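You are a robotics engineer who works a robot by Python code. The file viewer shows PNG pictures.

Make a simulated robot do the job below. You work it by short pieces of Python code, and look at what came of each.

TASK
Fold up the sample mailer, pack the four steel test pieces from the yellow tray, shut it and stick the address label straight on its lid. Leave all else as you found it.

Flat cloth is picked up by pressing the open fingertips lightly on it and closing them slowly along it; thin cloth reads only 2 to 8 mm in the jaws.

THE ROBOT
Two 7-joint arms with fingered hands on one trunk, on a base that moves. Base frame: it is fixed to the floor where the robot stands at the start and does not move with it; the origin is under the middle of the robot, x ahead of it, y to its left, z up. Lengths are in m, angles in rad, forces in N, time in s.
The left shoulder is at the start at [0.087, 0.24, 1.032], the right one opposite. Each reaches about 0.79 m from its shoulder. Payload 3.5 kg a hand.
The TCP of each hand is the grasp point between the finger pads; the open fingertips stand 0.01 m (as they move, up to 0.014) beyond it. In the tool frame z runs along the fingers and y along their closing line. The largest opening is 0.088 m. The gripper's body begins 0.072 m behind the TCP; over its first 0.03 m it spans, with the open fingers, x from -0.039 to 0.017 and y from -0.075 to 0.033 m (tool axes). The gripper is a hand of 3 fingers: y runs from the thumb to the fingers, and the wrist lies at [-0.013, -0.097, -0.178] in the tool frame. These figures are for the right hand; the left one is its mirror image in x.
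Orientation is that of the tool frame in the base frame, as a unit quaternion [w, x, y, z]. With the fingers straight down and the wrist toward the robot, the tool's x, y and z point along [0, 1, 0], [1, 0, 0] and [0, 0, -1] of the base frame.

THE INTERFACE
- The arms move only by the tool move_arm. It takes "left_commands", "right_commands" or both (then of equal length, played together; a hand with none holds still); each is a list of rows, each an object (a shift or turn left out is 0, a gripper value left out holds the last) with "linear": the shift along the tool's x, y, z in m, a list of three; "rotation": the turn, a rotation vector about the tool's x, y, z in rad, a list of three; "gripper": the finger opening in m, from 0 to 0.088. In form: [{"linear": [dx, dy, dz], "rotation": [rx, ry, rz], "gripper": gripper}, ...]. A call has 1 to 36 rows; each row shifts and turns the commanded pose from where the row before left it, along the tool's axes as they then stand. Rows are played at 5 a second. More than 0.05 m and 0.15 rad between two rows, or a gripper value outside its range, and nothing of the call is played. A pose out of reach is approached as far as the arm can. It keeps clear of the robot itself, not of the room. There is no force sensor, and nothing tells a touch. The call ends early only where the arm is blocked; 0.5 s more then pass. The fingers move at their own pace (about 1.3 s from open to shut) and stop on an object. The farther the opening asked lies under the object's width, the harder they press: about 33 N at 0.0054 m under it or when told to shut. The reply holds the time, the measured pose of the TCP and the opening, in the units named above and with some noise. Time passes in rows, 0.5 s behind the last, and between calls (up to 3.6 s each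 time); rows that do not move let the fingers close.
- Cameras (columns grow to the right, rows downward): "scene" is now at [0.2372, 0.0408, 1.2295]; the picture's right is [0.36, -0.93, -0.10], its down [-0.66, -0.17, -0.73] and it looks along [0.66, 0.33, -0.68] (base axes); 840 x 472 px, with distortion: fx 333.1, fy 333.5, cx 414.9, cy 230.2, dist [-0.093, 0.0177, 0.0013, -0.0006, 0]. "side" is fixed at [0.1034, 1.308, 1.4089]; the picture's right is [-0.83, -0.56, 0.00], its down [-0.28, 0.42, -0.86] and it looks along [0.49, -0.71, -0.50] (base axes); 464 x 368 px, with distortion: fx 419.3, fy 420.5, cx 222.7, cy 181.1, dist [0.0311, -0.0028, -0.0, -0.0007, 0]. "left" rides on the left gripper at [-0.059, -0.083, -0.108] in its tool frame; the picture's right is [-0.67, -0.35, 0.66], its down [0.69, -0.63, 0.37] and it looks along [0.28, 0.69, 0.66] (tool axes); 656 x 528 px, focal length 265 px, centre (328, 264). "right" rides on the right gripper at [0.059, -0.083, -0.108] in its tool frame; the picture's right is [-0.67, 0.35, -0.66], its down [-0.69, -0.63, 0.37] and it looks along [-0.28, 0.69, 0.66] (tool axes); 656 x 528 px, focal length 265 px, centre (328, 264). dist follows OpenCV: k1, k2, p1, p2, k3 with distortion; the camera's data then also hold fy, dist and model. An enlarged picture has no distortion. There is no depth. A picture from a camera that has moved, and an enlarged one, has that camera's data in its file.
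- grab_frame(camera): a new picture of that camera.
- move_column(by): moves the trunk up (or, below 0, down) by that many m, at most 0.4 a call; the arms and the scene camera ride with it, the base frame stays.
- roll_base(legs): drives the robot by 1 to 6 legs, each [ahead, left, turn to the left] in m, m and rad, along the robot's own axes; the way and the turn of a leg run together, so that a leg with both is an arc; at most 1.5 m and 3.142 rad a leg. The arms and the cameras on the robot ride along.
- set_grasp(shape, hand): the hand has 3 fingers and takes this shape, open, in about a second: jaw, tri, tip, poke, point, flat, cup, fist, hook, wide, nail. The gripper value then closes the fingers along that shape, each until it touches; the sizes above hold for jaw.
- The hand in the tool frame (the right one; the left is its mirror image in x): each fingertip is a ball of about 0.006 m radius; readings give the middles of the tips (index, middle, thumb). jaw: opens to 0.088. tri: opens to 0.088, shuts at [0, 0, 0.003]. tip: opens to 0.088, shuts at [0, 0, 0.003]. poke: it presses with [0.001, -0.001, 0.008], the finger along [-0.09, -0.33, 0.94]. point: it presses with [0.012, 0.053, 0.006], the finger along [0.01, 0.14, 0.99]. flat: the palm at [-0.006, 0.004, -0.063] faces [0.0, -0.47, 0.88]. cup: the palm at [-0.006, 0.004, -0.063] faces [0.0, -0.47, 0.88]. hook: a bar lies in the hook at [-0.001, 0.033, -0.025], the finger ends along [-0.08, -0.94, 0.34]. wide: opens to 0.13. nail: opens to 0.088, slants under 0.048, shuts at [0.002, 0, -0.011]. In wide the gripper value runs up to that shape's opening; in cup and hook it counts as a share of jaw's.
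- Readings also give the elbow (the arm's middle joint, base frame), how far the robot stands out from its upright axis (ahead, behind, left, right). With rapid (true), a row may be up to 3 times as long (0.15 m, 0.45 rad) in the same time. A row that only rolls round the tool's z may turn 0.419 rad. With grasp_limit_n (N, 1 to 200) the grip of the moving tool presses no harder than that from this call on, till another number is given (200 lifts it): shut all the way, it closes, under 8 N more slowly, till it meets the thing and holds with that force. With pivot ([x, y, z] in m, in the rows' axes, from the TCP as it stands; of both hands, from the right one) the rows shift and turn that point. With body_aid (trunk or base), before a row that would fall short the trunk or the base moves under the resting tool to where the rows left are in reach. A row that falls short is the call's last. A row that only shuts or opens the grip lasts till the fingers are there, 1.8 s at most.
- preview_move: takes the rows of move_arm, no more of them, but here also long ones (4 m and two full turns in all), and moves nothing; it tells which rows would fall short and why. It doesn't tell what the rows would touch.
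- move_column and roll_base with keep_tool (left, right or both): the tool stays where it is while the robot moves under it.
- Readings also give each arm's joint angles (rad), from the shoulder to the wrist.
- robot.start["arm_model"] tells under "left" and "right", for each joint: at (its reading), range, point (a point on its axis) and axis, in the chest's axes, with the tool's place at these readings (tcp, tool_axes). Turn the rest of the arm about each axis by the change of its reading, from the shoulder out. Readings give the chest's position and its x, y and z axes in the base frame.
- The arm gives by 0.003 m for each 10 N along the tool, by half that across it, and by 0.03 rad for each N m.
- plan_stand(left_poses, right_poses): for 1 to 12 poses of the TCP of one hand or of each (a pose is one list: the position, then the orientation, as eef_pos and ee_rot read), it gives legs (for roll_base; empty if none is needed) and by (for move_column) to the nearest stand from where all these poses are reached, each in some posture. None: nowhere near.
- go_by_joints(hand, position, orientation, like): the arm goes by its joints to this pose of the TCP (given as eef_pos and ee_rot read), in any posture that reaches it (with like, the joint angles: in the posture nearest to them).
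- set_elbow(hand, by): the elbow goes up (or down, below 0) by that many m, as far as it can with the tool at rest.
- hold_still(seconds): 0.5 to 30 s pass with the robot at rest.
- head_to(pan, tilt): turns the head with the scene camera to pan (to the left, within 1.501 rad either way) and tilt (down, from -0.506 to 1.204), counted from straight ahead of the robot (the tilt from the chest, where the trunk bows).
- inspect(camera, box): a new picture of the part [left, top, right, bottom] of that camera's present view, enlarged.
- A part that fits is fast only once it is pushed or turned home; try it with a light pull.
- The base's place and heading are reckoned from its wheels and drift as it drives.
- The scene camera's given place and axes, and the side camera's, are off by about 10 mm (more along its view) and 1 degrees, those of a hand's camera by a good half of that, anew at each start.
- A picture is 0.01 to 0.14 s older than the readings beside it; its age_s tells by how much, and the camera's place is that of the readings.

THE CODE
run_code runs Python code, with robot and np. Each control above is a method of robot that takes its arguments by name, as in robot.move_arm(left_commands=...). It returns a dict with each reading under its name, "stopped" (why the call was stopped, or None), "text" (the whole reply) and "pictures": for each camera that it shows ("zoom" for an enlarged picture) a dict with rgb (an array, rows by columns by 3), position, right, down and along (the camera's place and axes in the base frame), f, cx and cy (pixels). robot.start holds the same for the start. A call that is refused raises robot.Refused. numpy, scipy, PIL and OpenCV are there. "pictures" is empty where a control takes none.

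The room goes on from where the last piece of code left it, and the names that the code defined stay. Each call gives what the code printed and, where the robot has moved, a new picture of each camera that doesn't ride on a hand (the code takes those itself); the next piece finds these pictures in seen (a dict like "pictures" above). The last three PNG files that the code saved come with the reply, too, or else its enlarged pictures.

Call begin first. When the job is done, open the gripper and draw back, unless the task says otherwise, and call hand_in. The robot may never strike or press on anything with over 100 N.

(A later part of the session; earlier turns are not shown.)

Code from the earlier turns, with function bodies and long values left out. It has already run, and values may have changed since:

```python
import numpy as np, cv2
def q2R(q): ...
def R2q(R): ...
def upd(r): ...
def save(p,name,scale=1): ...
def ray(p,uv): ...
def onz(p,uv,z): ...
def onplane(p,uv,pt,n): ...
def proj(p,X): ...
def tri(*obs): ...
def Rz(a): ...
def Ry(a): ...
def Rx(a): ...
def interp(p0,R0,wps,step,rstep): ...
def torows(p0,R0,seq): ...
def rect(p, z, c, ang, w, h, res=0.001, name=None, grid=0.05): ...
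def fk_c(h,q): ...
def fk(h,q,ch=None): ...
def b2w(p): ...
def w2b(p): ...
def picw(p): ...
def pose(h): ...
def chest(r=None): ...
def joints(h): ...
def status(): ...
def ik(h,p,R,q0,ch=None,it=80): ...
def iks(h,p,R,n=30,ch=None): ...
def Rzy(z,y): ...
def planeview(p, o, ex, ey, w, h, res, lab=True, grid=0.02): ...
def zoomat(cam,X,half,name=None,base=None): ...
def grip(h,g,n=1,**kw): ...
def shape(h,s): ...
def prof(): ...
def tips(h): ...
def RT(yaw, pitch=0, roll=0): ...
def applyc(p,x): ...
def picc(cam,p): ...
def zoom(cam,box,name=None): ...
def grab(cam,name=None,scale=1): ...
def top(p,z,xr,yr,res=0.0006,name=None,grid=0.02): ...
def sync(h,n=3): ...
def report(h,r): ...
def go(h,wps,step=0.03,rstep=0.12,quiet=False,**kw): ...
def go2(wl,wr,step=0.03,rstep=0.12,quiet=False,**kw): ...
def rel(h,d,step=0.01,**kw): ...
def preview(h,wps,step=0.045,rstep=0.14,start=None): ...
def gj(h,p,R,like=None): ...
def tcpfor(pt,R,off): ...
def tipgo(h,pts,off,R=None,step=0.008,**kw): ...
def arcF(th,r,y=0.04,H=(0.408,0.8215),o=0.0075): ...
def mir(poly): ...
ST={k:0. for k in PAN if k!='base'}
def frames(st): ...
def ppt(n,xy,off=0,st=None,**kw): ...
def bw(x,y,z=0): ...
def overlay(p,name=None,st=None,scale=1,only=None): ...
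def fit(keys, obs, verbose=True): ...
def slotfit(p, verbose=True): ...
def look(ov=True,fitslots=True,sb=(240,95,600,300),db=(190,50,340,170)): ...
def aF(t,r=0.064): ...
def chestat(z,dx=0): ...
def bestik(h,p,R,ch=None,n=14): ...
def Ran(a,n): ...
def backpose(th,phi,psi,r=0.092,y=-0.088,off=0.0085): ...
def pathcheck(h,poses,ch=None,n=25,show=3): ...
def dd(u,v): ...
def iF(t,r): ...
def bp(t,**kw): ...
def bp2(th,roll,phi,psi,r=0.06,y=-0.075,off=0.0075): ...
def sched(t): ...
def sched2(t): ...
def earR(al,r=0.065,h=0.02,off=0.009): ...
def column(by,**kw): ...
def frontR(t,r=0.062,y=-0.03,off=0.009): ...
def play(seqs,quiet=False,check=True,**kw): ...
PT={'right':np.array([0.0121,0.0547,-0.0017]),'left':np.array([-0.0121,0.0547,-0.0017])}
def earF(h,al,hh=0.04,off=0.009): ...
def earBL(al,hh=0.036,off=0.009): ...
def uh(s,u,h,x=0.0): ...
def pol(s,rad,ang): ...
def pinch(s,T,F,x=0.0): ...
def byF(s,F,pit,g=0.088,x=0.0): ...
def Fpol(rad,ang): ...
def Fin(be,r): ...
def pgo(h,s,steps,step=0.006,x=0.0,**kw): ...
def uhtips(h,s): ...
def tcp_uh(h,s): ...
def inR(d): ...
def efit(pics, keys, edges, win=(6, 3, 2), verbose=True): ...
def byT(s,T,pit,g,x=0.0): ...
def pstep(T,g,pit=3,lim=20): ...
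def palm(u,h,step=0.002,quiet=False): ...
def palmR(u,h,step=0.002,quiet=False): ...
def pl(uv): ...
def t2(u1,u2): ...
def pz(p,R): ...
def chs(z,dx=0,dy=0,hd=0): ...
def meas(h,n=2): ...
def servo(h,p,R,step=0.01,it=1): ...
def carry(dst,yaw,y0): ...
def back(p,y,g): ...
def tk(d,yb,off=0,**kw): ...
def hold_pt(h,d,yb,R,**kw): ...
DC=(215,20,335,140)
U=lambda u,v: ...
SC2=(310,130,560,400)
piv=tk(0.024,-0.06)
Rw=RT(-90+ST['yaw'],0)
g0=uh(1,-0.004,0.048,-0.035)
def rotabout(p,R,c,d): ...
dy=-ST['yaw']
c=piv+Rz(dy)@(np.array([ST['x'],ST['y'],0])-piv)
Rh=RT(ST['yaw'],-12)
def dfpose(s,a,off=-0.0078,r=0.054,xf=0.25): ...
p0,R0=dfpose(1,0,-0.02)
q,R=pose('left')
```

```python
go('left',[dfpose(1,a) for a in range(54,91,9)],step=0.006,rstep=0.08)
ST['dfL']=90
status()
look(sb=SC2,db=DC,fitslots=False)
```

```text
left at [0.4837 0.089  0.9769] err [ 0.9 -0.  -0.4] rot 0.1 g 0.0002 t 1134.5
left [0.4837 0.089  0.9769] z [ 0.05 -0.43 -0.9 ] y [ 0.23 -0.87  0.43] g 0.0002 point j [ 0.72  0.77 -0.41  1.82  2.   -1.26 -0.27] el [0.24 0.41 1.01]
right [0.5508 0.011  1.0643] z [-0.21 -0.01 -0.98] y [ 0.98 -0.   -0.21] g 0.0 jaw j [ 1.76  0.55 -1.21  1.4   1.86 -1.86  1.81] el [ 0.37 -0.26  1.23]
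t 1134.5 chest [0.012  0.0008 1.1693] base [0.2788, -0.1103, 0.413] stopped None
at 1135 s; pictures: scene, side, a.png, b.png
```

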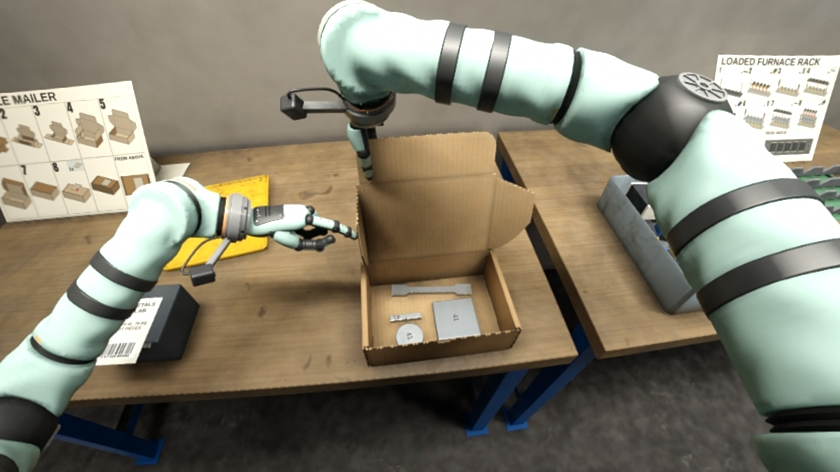

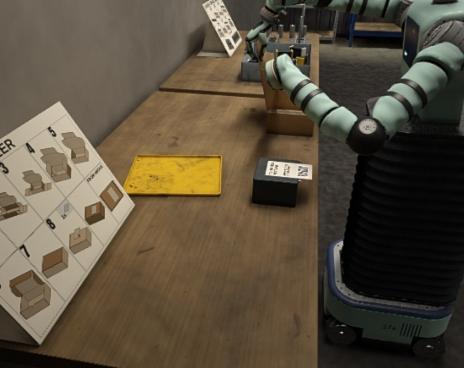

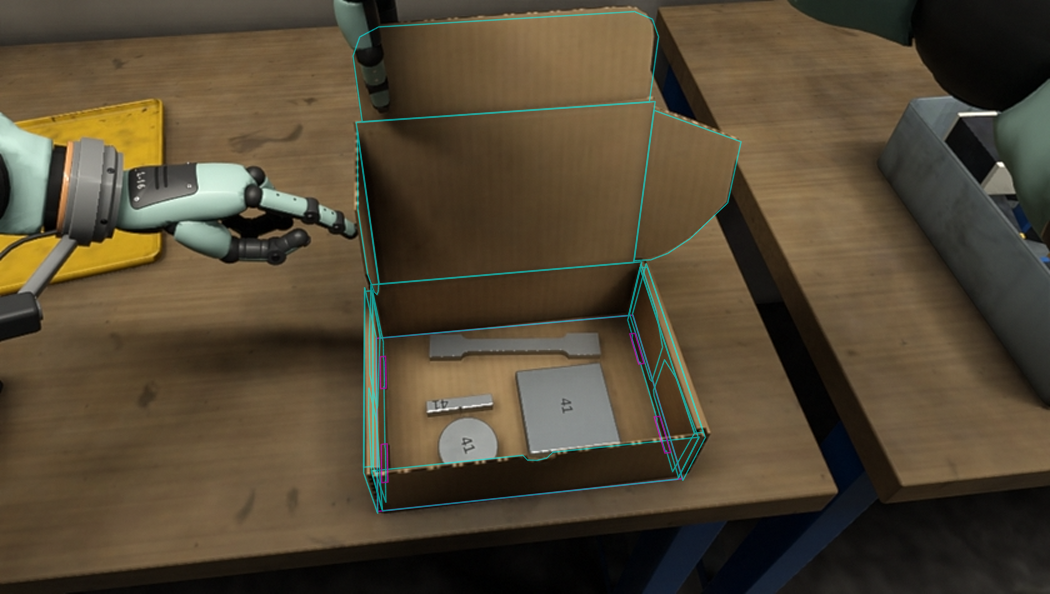

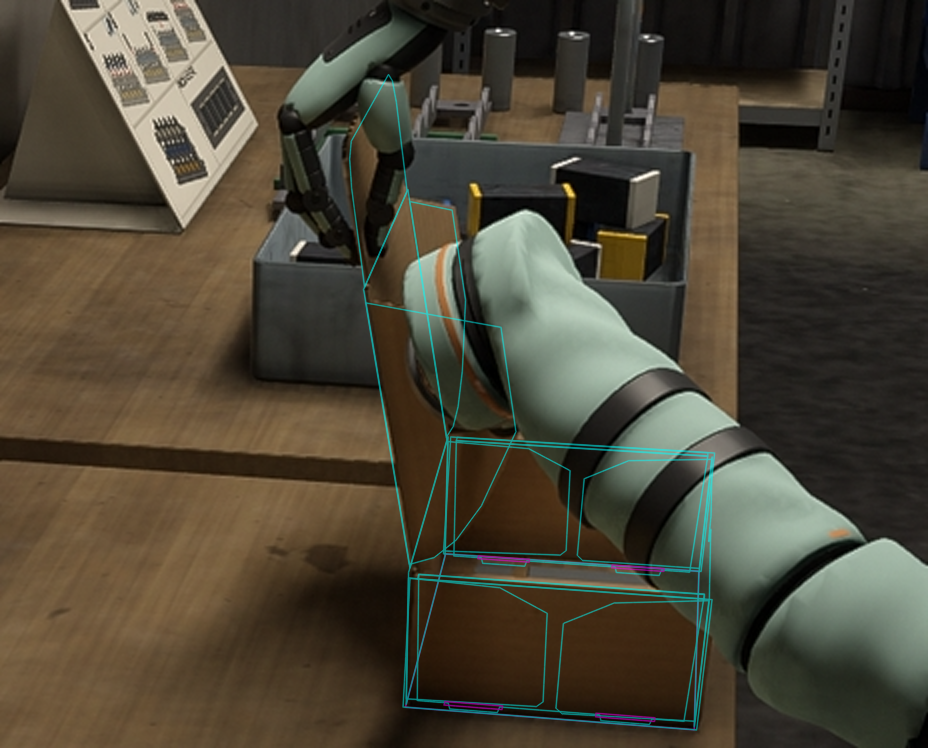

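```python
ST.update(x=0.4358,y=-0.0785,yaw=0.7)
go('left',[dfpose(1,a) for a in (98,106,114,122,128,132)],step=0.006,rstep=0.08)
ST['dfL']=132
a=zoom('scene',(330,150,430,290)); overlay(a,'c.png',scale=1.25)
go('left',[dfpose(1,a) for a in (120,108,96,84,76)],step=0.008,rstep=0.08)
ST['dfL']=92
look(sb=(330,150,430,290),db=DC,fitslots=False)
```

```text
left at [0.4835 0.047  0.9708] err [ 0.5  0.3 -0.2] rot 0.4 g 0.0807 t 1137.0
left at [0.4894 0.1015 0.9784] err [ 2.5 -0.1  0.3] rot 0.4 g 0.0807 t 1140.1
at 1140 s; pictures: scene, side, c.png, a.png, b.png
```

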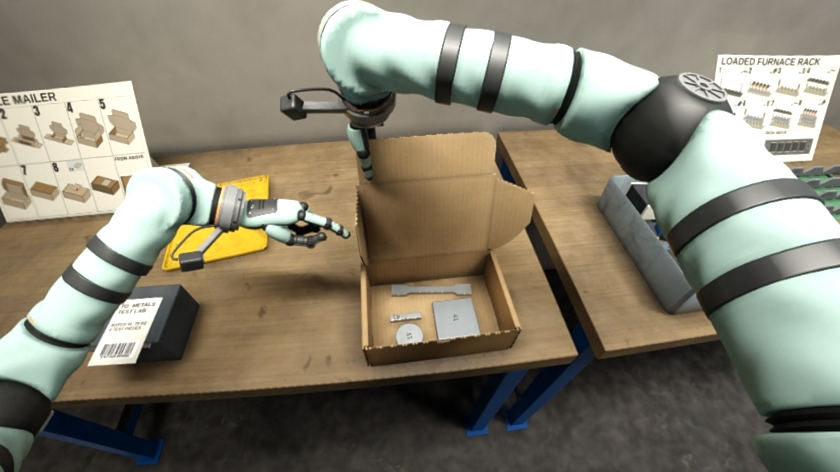

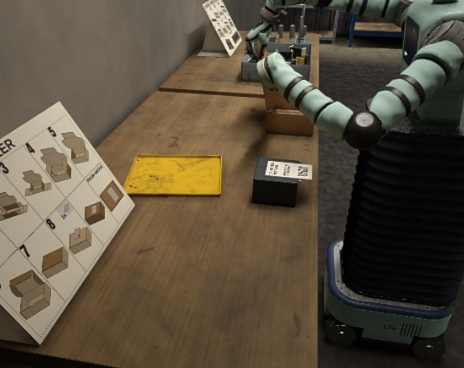

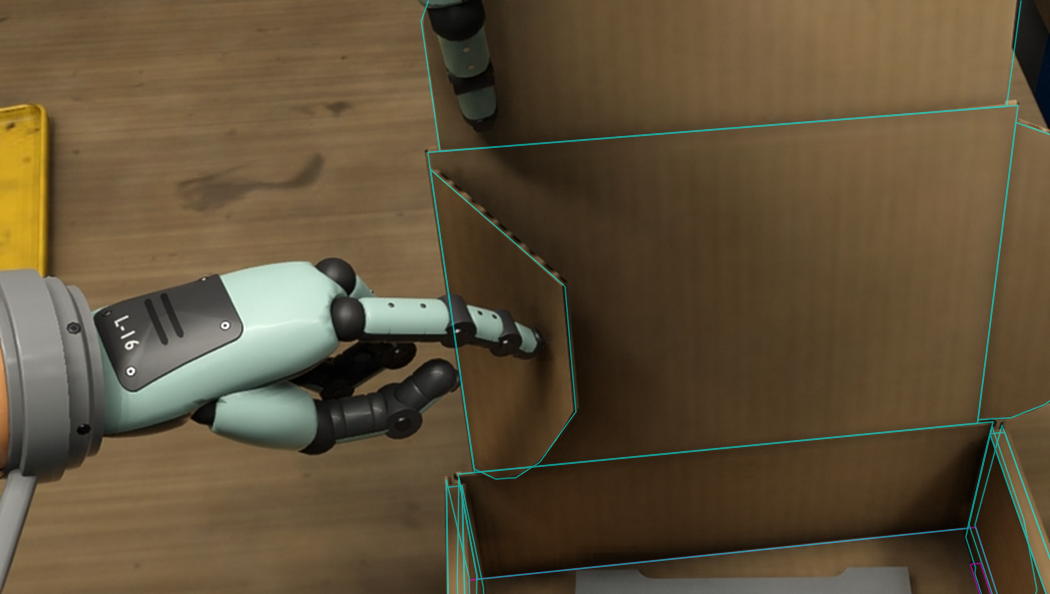

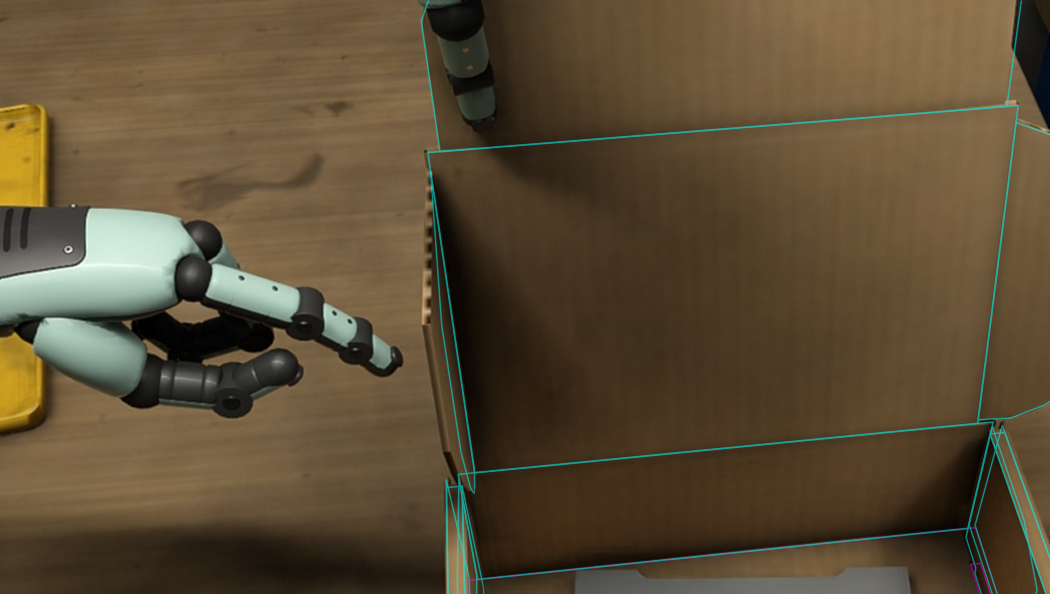

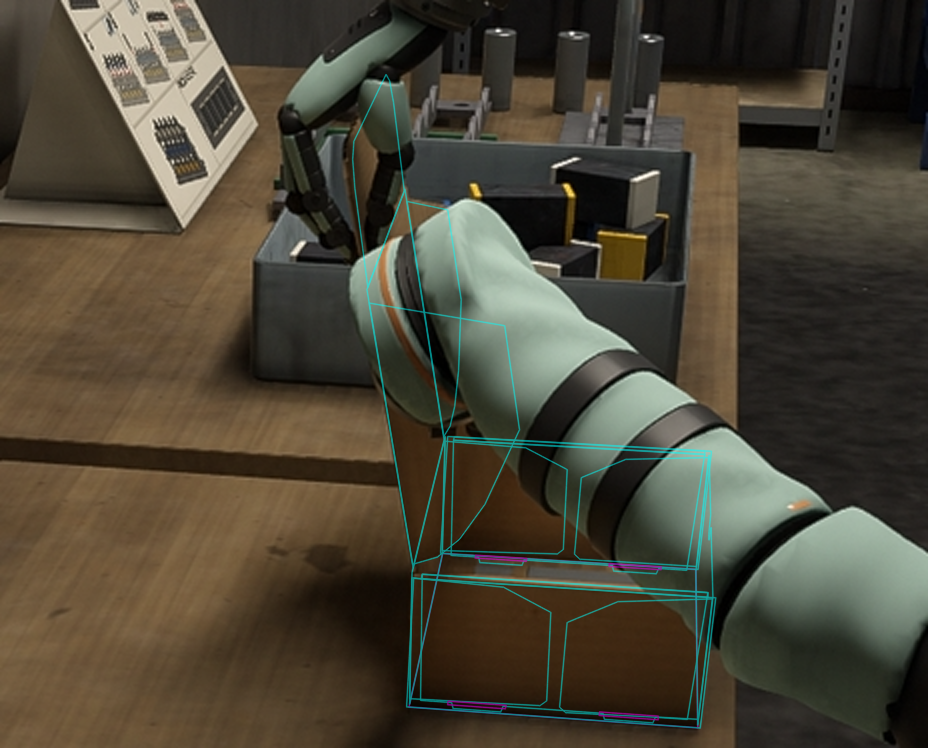

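```python
go('left',[dfpose(1,a) for a in (88,100,112,124,132,138)],step=0.007,rstep=0.08)
go('left',[dfpose(1,a) for a in (126,114,102,90,78)],step=0.008,rstep=0.08)
a=zoom('scene',(330,150,430,290)); overlay(a,'a.png',scale=1.25)
```

```text
left at [0.4865 0.0414 0.9695] err [ 0.6 -0.5 -0.4] rot 0.4 g 0.0807 t 1142.8
left at [0.4868 0.0994 0.9769] err [ 0.9 -0.4 -1.2] rot 0.2 g 0.0807 t 1145.3
at 1145 s; pictures: scene, side, a.png
```

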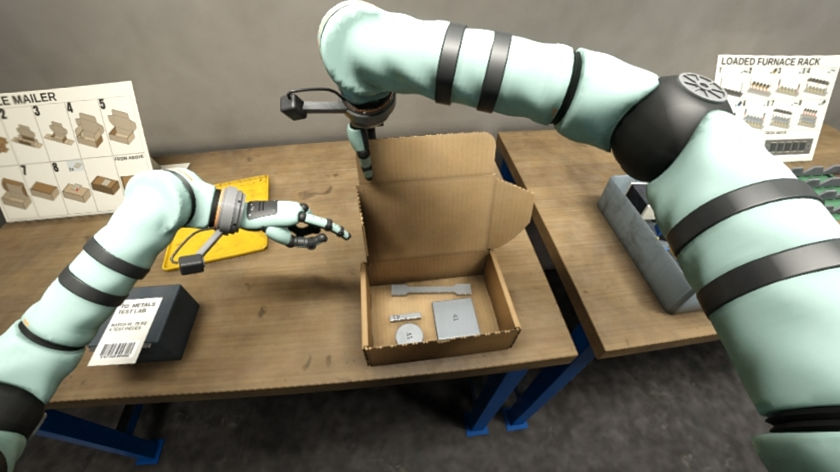

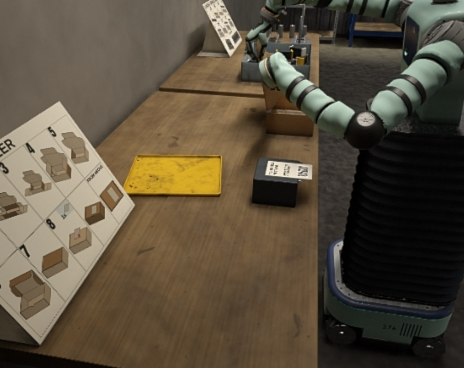

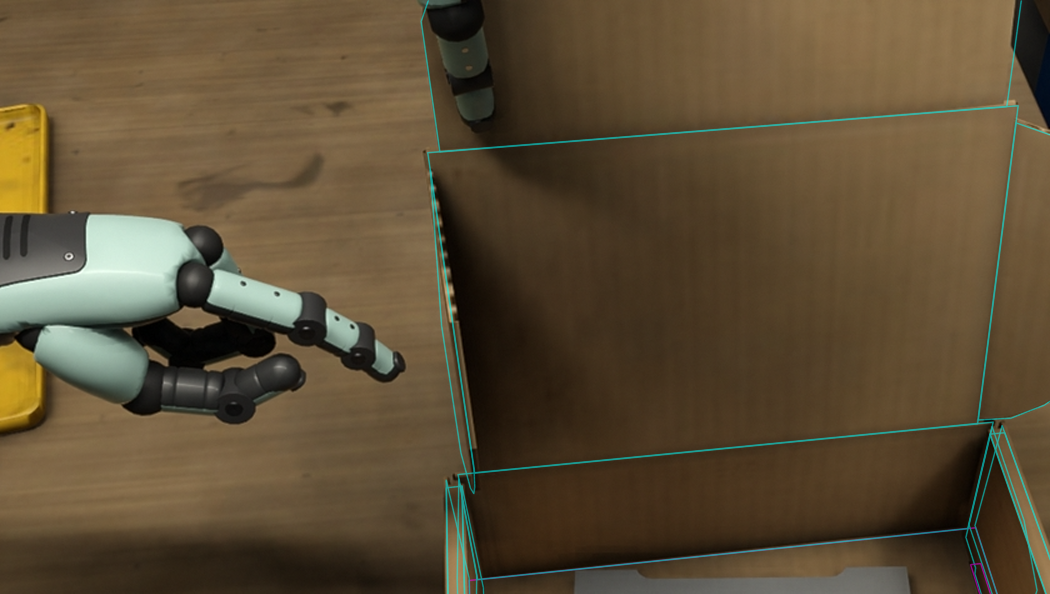

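```python
ST['dfL']=95.5
go('left',[(np.array([0.45,0.22,1.03]),RT(-60,10))])
shape('left','jaw')
print(grip('right',0.05,2))
rel('right',[0.015,0,0.075],step=0.015)
go('right',[(np.array([0.55,-0.15,1.14]),RT(15,-6)),(np.array([0.47,-0.30,1.08]),RT(60,5))])
shape('right','point')
ST['lid']=-18
look(sb=SC2,db=DC,fitslots=False)
```

```text
left at [0.4522 0.2209 1.0296] err [ 2.2  0.9 -0.4] rot 0.3 g 0.0807 t 1146.8
0.0488
right at [0.5655 0.0122 1.1386] err [ 1.2  0.9 -0.5] rot 0.5 g 0.0489 t 1152.0
right at [ 0.47   -0.3015  1.0794] err [-0.  -1.5 -0.6] rot 0.2 g 0.0489 t 1155.7
at 1157 s; pictures: scene, side, a.png, b.png
```

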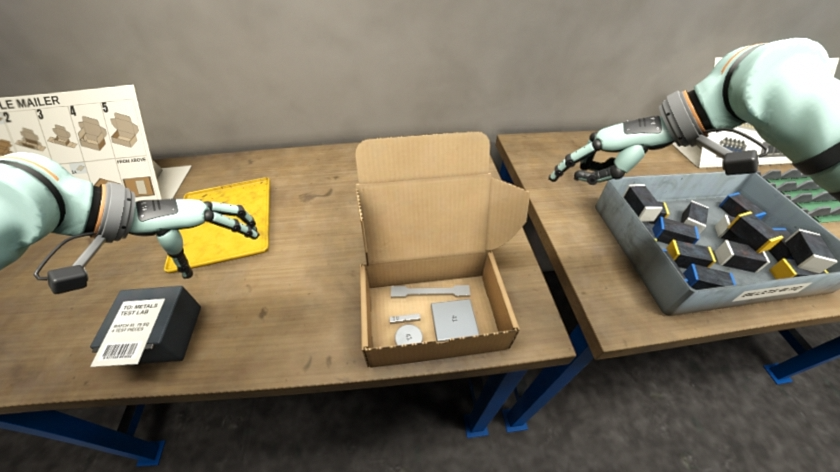

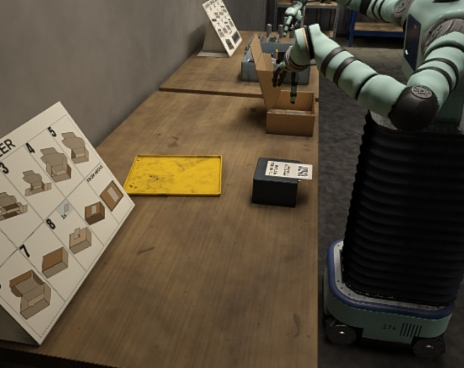

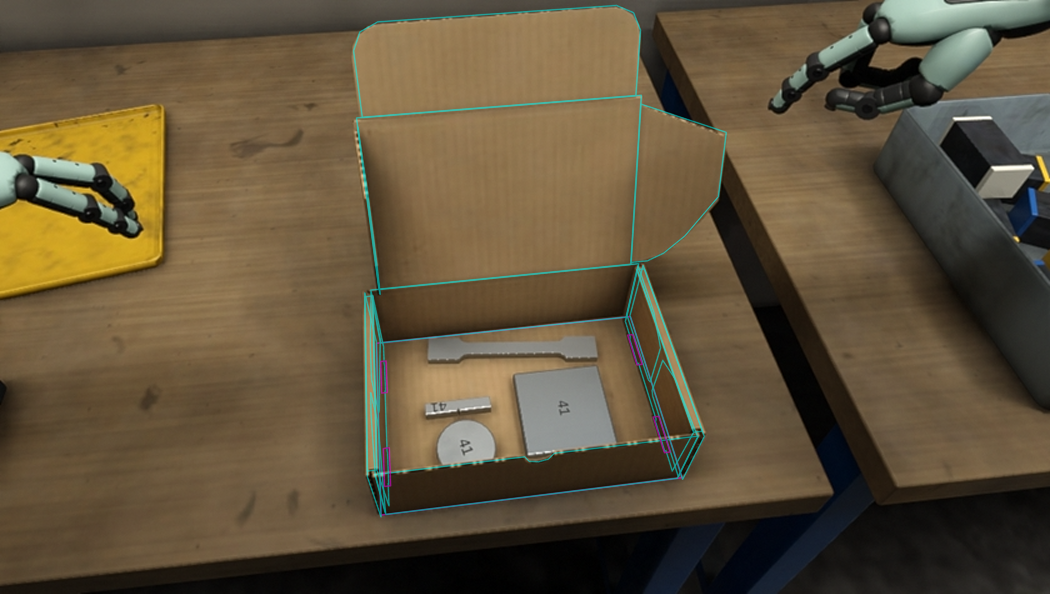

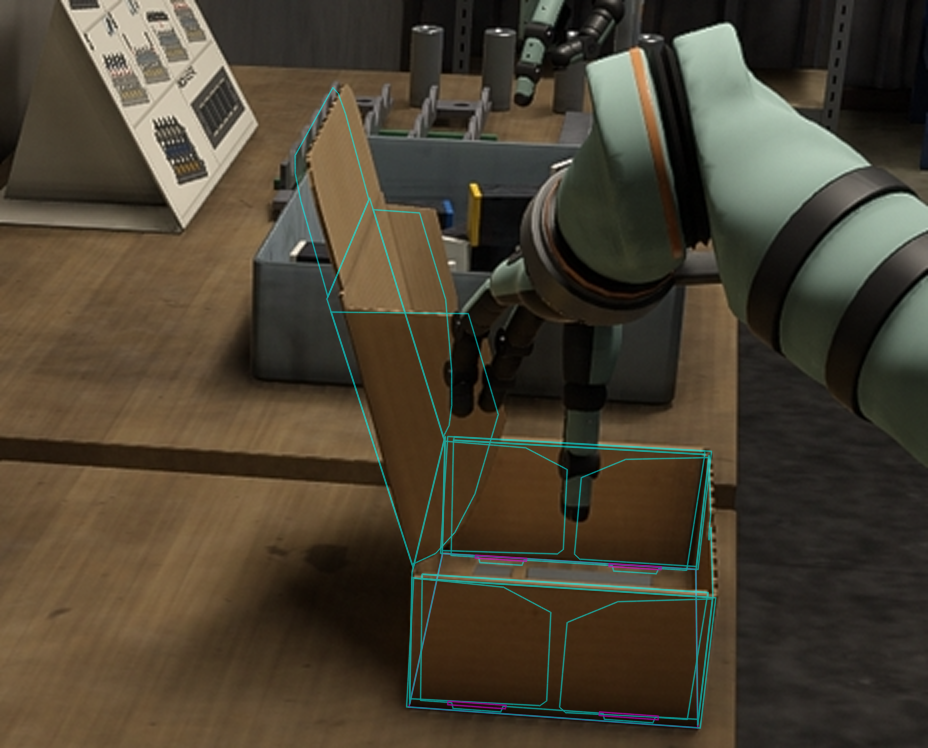

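```python
r=upd(robot.roll_base(legs=[[0.0,-0.078,0.0]],keep_tool='both')); print(r['stopped'],r['robot x, y, heading'])
for h in('left','right'): sync(h,1)
upd(robot.head_to(pan=0.0,tilt=0.72))
ST.update(lid=-15.3,tuck=0)
status()
SC=(290,105,550,370)
look(sb=SC,db=DC,fitslots=False)
```

```text
None [0.3096, -0.1826, 0.415]
left [0.4532 0.2172 1.0299] z [ 0.09 -0.15 -0.99] y [ 0.49 -0.85  0.17] g 0.0853 jaw j [ 0.45  1.35 -0.1   1.92  2.25 -1.34 -0.19] el [0.14 0.44 1.11]
right [ 0.4712 -0.3029  1.0813] z [ 0.04  0.07 -1.  ] y [0.5  0.86 0.08] g 0.0807 point j [ 0.95  1.32 -0.46  1.95  2.18 -1.42  0.16] el [ 0.21 -0.58  1.16]
t 1161.8 chest [ 0.0098 -0.0807  1.1697] base [0.3096, -0.1824, 0.415] stopped None
at 1162 s; pictures: scene, side, a.png, b.png
```

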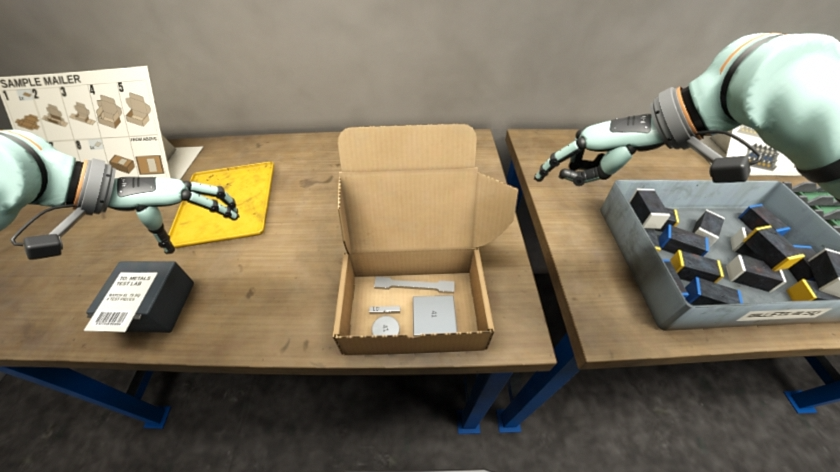

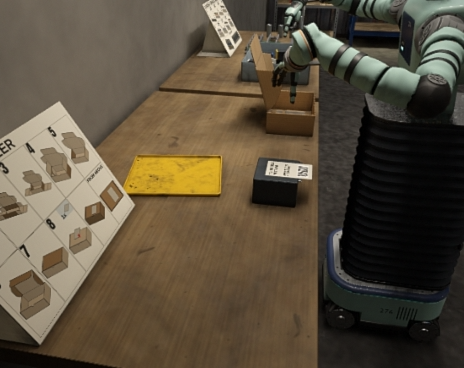

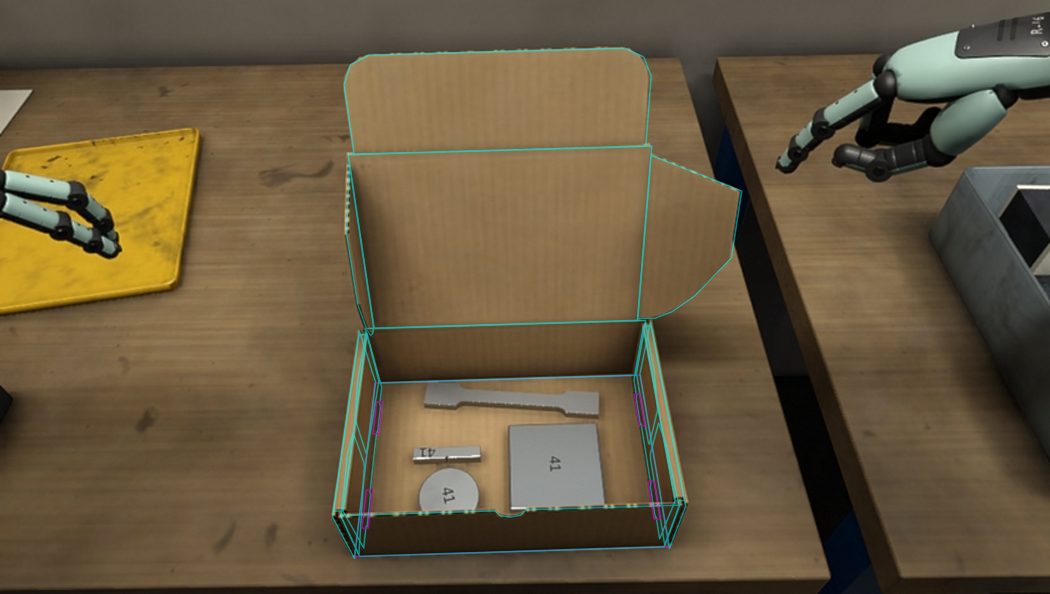

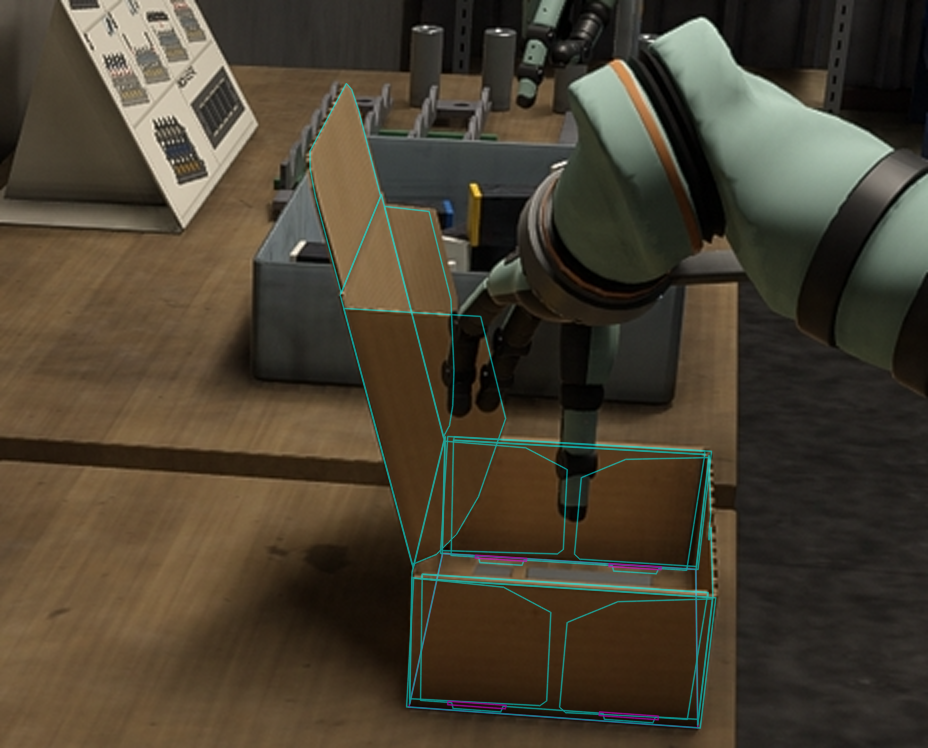

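```python
Rh=RT(ST['yaw'],-10); OFFL=np.array([-0.0008,0,0])
T0=tk(0.069,-0.088)+np.array([0.0,0,0.025])
go('left',[(np.array([0.47,0.12,1.13]),RT(-35,0),0.045),(np.array([0.54,-0.05,1.14]),RT(0,-8)),(T0,Rh)])
go('left',[(hold_pt('left',0.016,-0.088,Rh),Rh)],step=0.012)
print(grip('left',0.014,2,grasp_limit_n=200))
go('left',[(hold_pt('left',0.016,-0.088,Rh,lid=l),Rh) for l in (-13,-10)],step=0.006); ST['lid']=-10
print(grip('left',0.0,2))
p0,R0=dfpose(-1,8,-0.02)
go('right',[(p0+np.array([-0.03,-0.075,0.03]),RT(88,12,3)),(p0+np.array([0.003,-0.05,0.01]),R0),(p0,R0)],step=0.02)
status(); q,R=pose('right'); print(((tips('right')-q)@R).round(4))
look(sb=SC,db=DC,fitslots=False)
```

```text
left at [ 0.5825 -0.1647  1.1341] err [-0.2 -0.   1.3] rot 0.3 g 0.0448 t 1165.6
left at [ 0.5667 -0.1633  1.0615] err [0.1 1.6 1.3] rot 0.1 g 0.0448 t 1168.1
0.0138
left at [ 0.5512 -0.1629  1.0657] err [-0.5  2.2  1.6] rot 0.1 g 0.0125 t 1171.0
0.0002
right at [ 0.5673 -0.2927  0.972 ] err [ 0.3  0.1 -1.2] rot 0.1 g 0.0807 t 1176.1
left [ 0.5514 -0.1626  1.0643] z [-0.17 -0.   -0.98] y [ 0.98  0.01 -0.17] g 0.0002 jaw j [ 1.81  0.33 -1.2   1.21  1.8  -1.86  1.84] el [0.37 0.11 1.23]
right [ 0.5673 -0.2927  0.972 ] z [-0.19  0.21 -0.96] y [-0.1   0.97  0.23] g 0.0807 point j [ 1.19  0.69 -0.51  0.8   2.62 -2.2  -0.55] el [ 0.33 -0.44  1.1 ]
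t 1176.1 chest [ 0.0129 -0.0811  1.1708] base [0.3096, -0.1824, 0.415] stopped None
[[ 0.0113  0.0529 -0.0003]
 [-0.0081 -0.0064 -0.0477]
 [ 0.0151  0.0261 -0.0228]]
at 1176 s; pictures: scene, side, a.png, b.png
```

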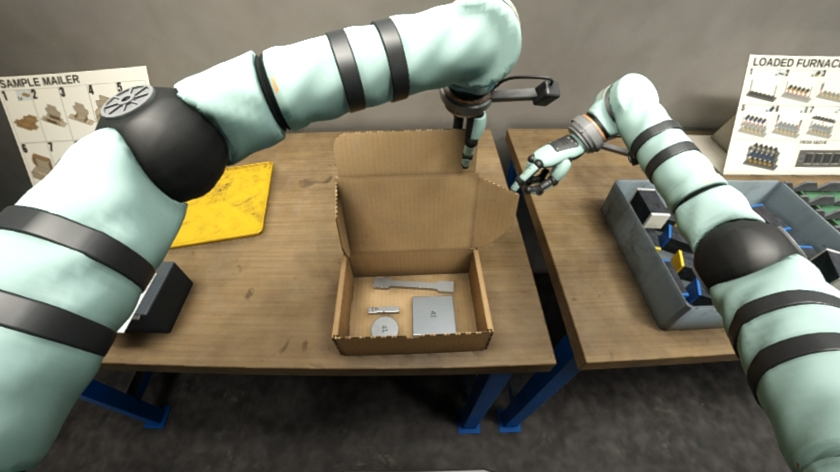

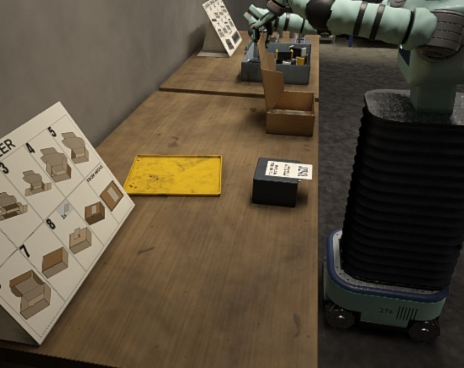

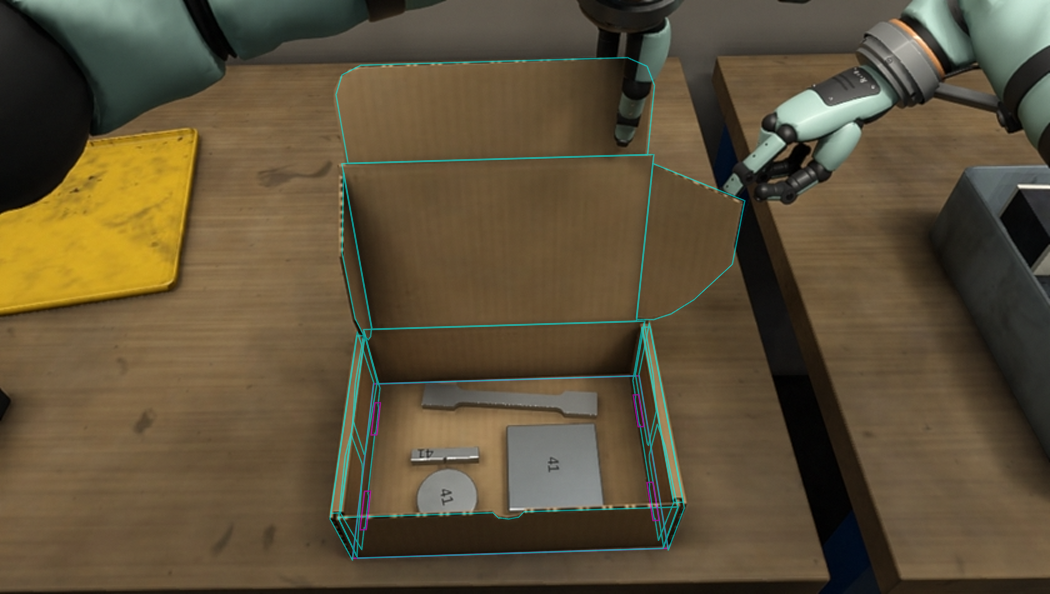

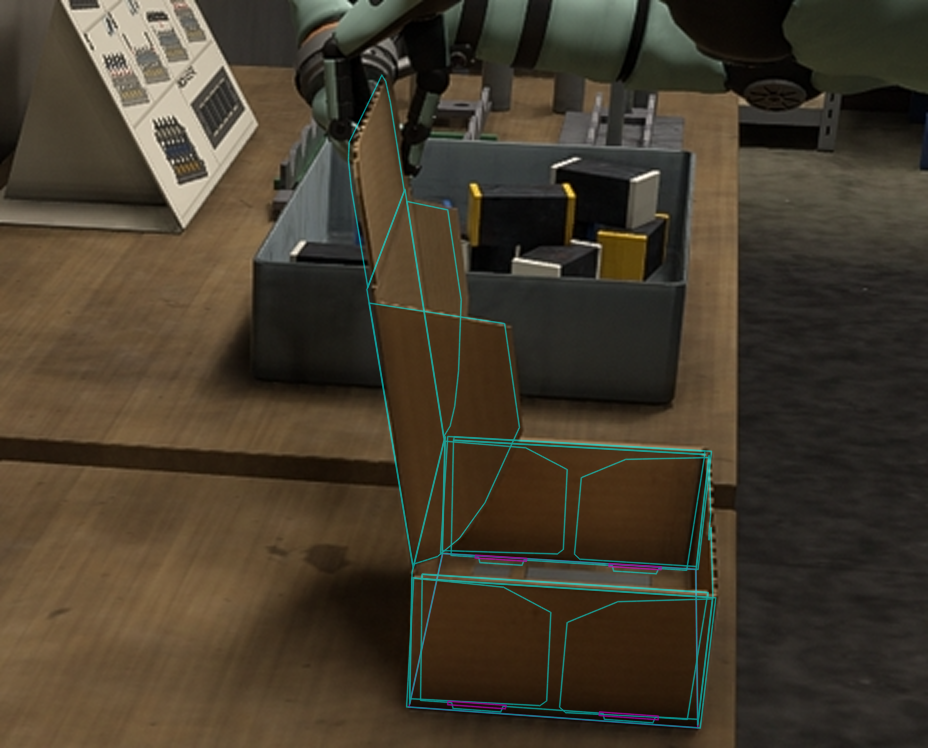

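```python
ST['lid']=-9
go('right',[dfpose(-1,a) for a in range(12,61,8)],step=0.006,rstep=0.08)
ST['dfR']=60
status()
a=zoom('scene',SC); overlay(a,'a.png',scale=1.25)
```

```text
right at [ 0.4998 -0.2702  0.9755] err [ 0.6  0.9 -2.5] rot 0.4 g 0.0807 t 1179.6
left [ 0.551  -0.1628  1.0644] z [-0.17 -0.   -0.98] y [ 0.98  0.01 -0.17] g 0.0002 jaw j [ 1.81  0.33 -1.2   1.21  1.8  -1.86  1.84] el [0.37 0.11 1.23]
right [ 0.4998 -0.2702  0.9755] z [-0.06  0.37 -0.93] y [0.13 0.92 0.36] g 0.0807 point j [ 0.75  0.83 -0.28  1.54  2.38 -1.69 -0.41] el [ 0.25 -0.51  1.02]
t 1179.6 chest [ 0.0128 -0.0822  1.1696] base [0.3096, -0.1824, 0.415] stopped None
at 1180 s; pictures: scene, side, a.png
```

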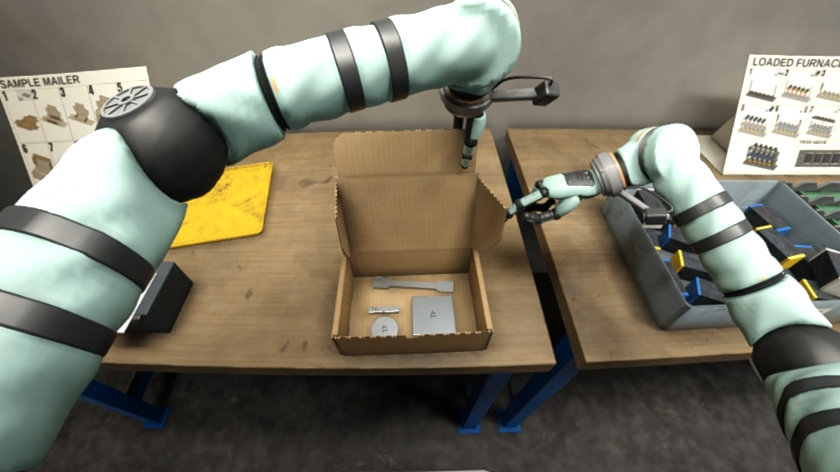

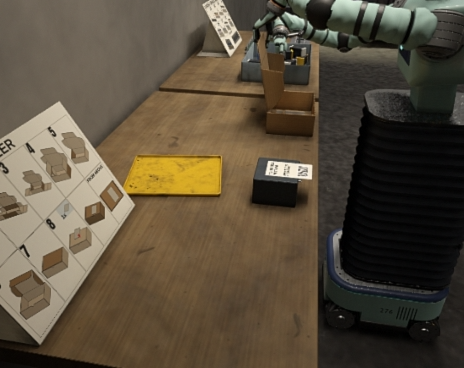

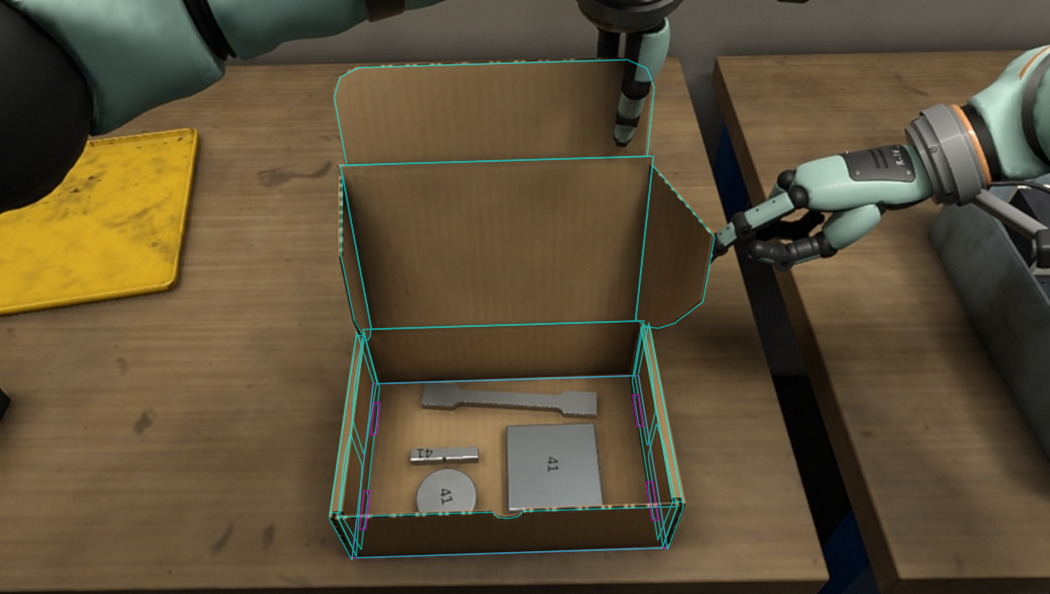

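```python
go('right',[dfpose(-1,a) for a in (68,76,84,92,100,108,116,124,130,134)],step=0.006,rstep=0.08)
ST['dfR']=134
SR=(400,150,500,290)
a=zoom('scene',SR); overlay(a,'c.png',scale=1.25)
go('right',[dfpose(-1,a) for a in (122,110,98,86,76)],step=0.008,rstep=0.08)
ST['dfR']=92
a=zoom('scene',SR); overlay(a,'a.png',scale=1.25)
```

```text
right at [ 0.4837 -0.1986  0.9702] err [-0.1  2.   0.1] rot 0.3 g 0.0807 t 1183.5
right at [ 0.4868 -0.2563  0.9767] err [-1.5  1.1 -0.9] rot 0.2 g 0.0807 t 1185.8
at 1186 s; pictures: scene, side, c.png, a.png
```

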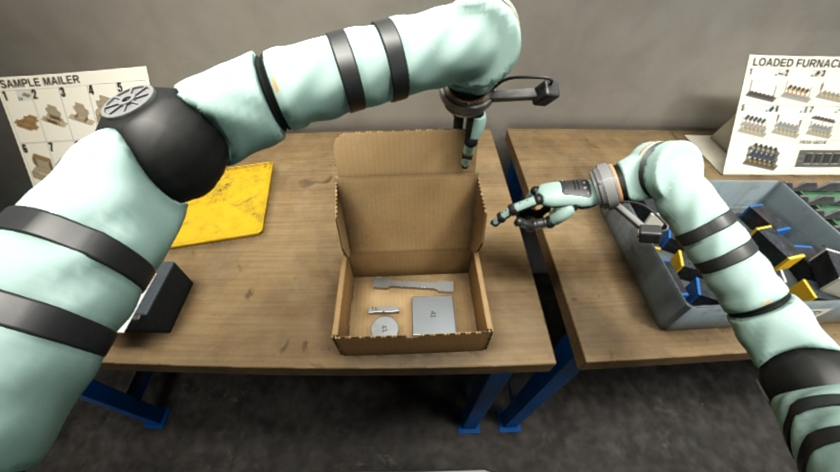

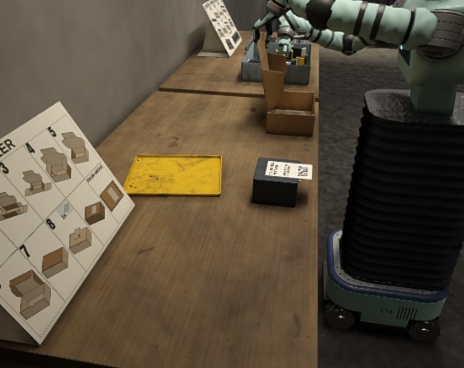

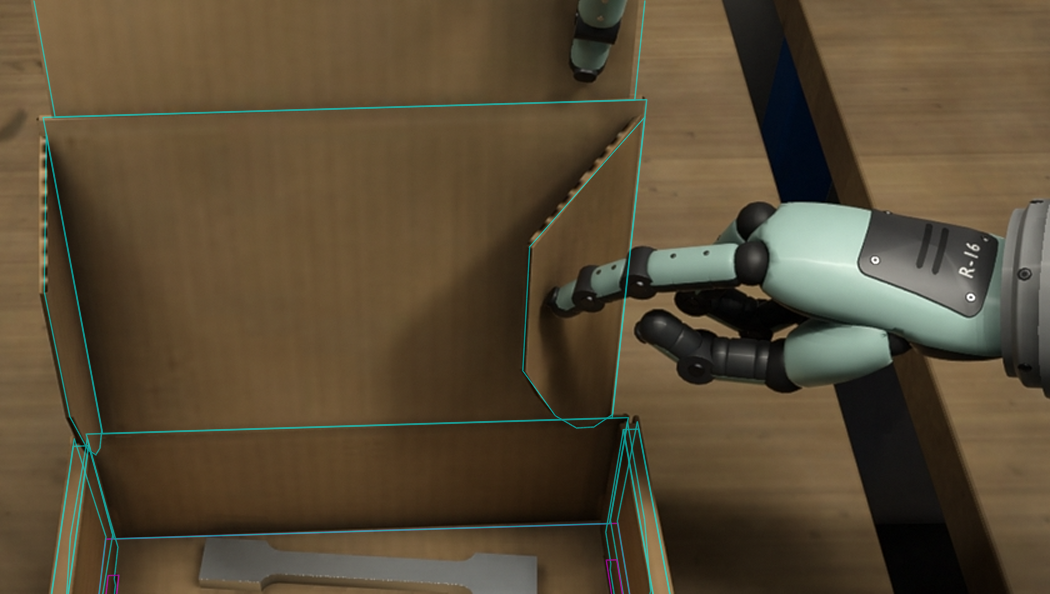

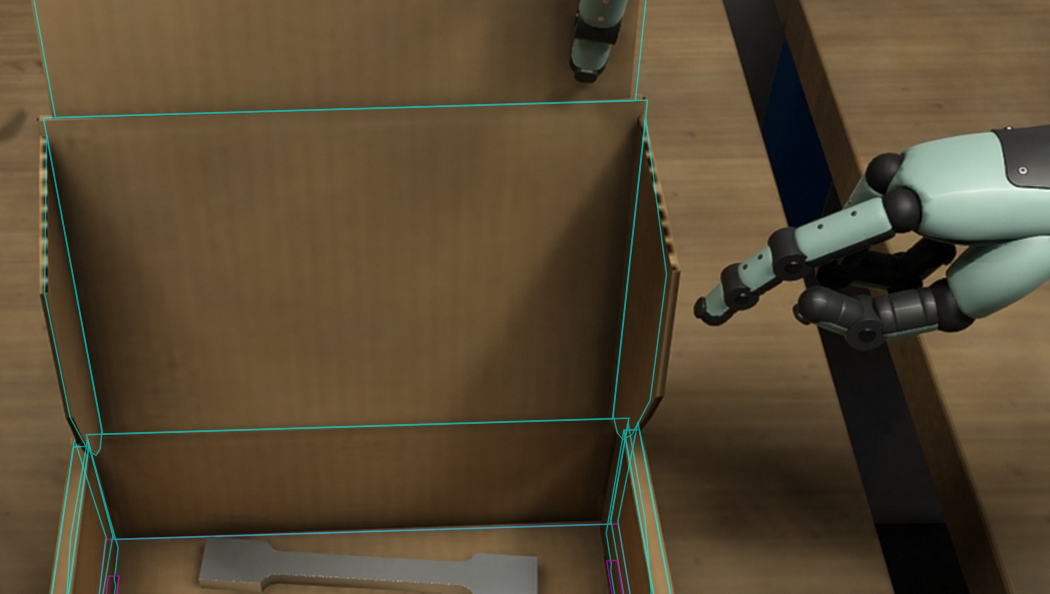

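```python
go('right',[dfpose(-1,a) for a in (88,100,112,124,132,138)],step=0.007,rstep=0.08)
go('right',[dfpose(-1,a) for a in (126,114,102,90,78)],step=0.008,rstep=0.08)
a=zoom('scene',SR); overlay(a,'a.png',scale=1.25)
```

```text
right at [ 0.4858 -0.1966  0.9693] err [-0.1  0.9 -0.3] rot 0.5 g 0.0 t 1188.3
right at [ 0.4866 -0.2554  0.9777] err [-0.5  0.1  0.2] rot 0.4 g 0.0807 t 1190.7
at 1191 s; pictures: scene, side, a.png
```

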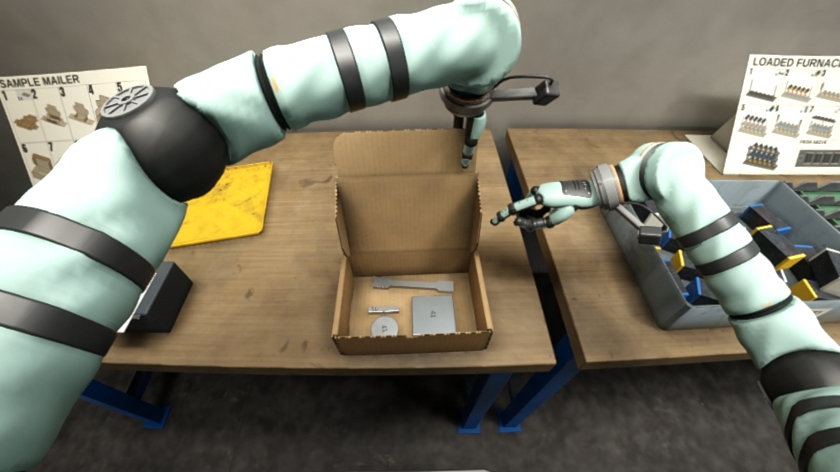

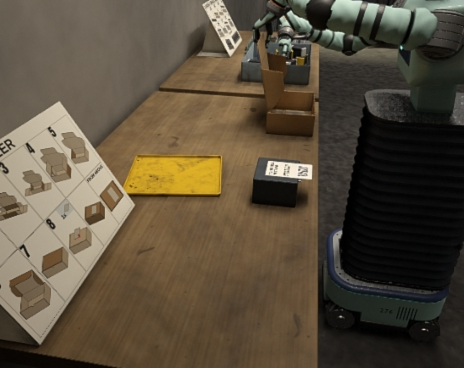

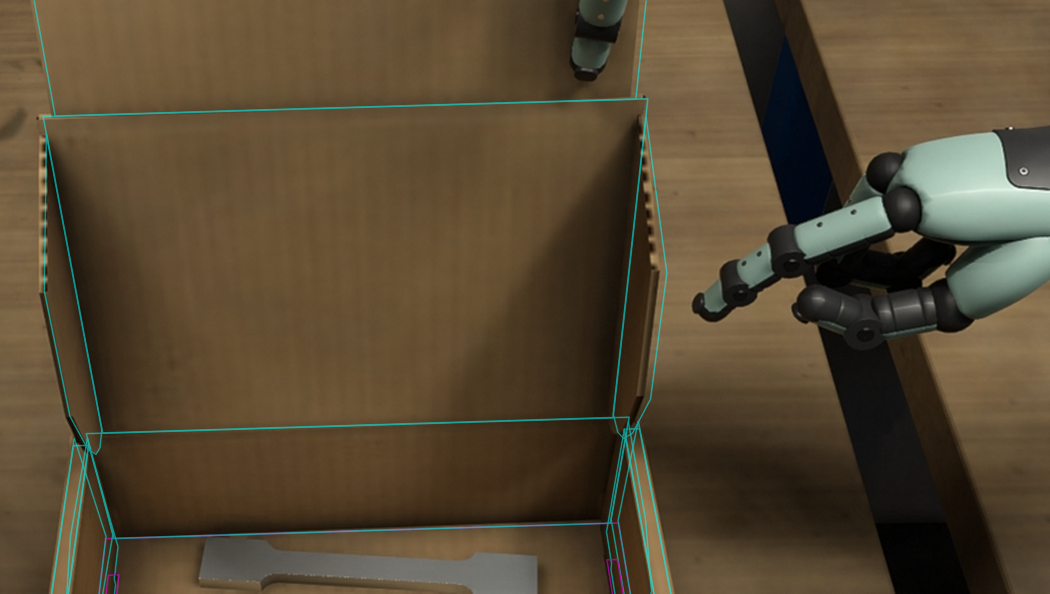

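```python
ST['dfR']=94.5
go('right',[(np.array([0.44,-0.33,1.02]),RT(60,15))])
print(grip('left',0.016,2))
ST.update(lid=-10,tuck=0)
Rh=RT(ST['yaw'],-10)
go('left',[(hold_pt('left',0.03,-0.06,Rh),Rh),(hold_pt('left',0.05,-0.002,Rh),Rh)],step=0.012)
print(grip('left',0.0,2))
def tkpose(b,l,lead):
    R=RT(ST['yaw'],b+l+ST['back']-90+lead); return hold_pt('left',0.05,-0.002,R,lid=l,tuck=b),R
go('left',[tkpose(0,-9,8),tkpose(4,-8,13),tkpose(10,-8,14),tkpose(18,-9,14),tkpose(26,-10,12)],step=0.004,rstep=0.06)
ST.update(lid=-10,tuck=26)
status()
look(sb=SC,db=DC,fitslots=False)
```

```text
right at [ 0.4402 -0.33    1.0184] err [ 0.2  0.  -1.6] rot 0.4 g 0.0807 t 1192.0
0.0173
left at [ 0.5563 -0.0765  1.099 ] err [-1.4  2.5  1.7] rot 0.1 g 0.0174 t 1195.7
0.0001
left at [ 0.5331 -0.0768  1.0994] err [-0.2  2.5  2.7] rot 0.3 g 0.0001 t 1200.3
left [ 0.5331 -0.0768  1.0994] z [ 0.43  0.   -0.9 ] y [0.9  0.01 0.43] g 0.0001 jaw j [ 1.74  0.69 -1.32  1.98  1.27 -1.98  2.33] el [0.36 0.22 1.23]
right [ 0.4381 -0.3297  1.0192] z [ 0.13  0.23 -0.96] y [0.48 0.83 0.27] g 0.0807 point j [ 0.39  1.14 -0.01  2.07  2.07 -1.36 -0.05] el [ 0.15 -0.58  1.06]
t 1200.3 chest [ 0.0101 -0.0812  1.1714] base [0.3096, -0.1824, 0.415] stopped None
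at 1200 s; pictures: scene, side, a.png, b.png
```

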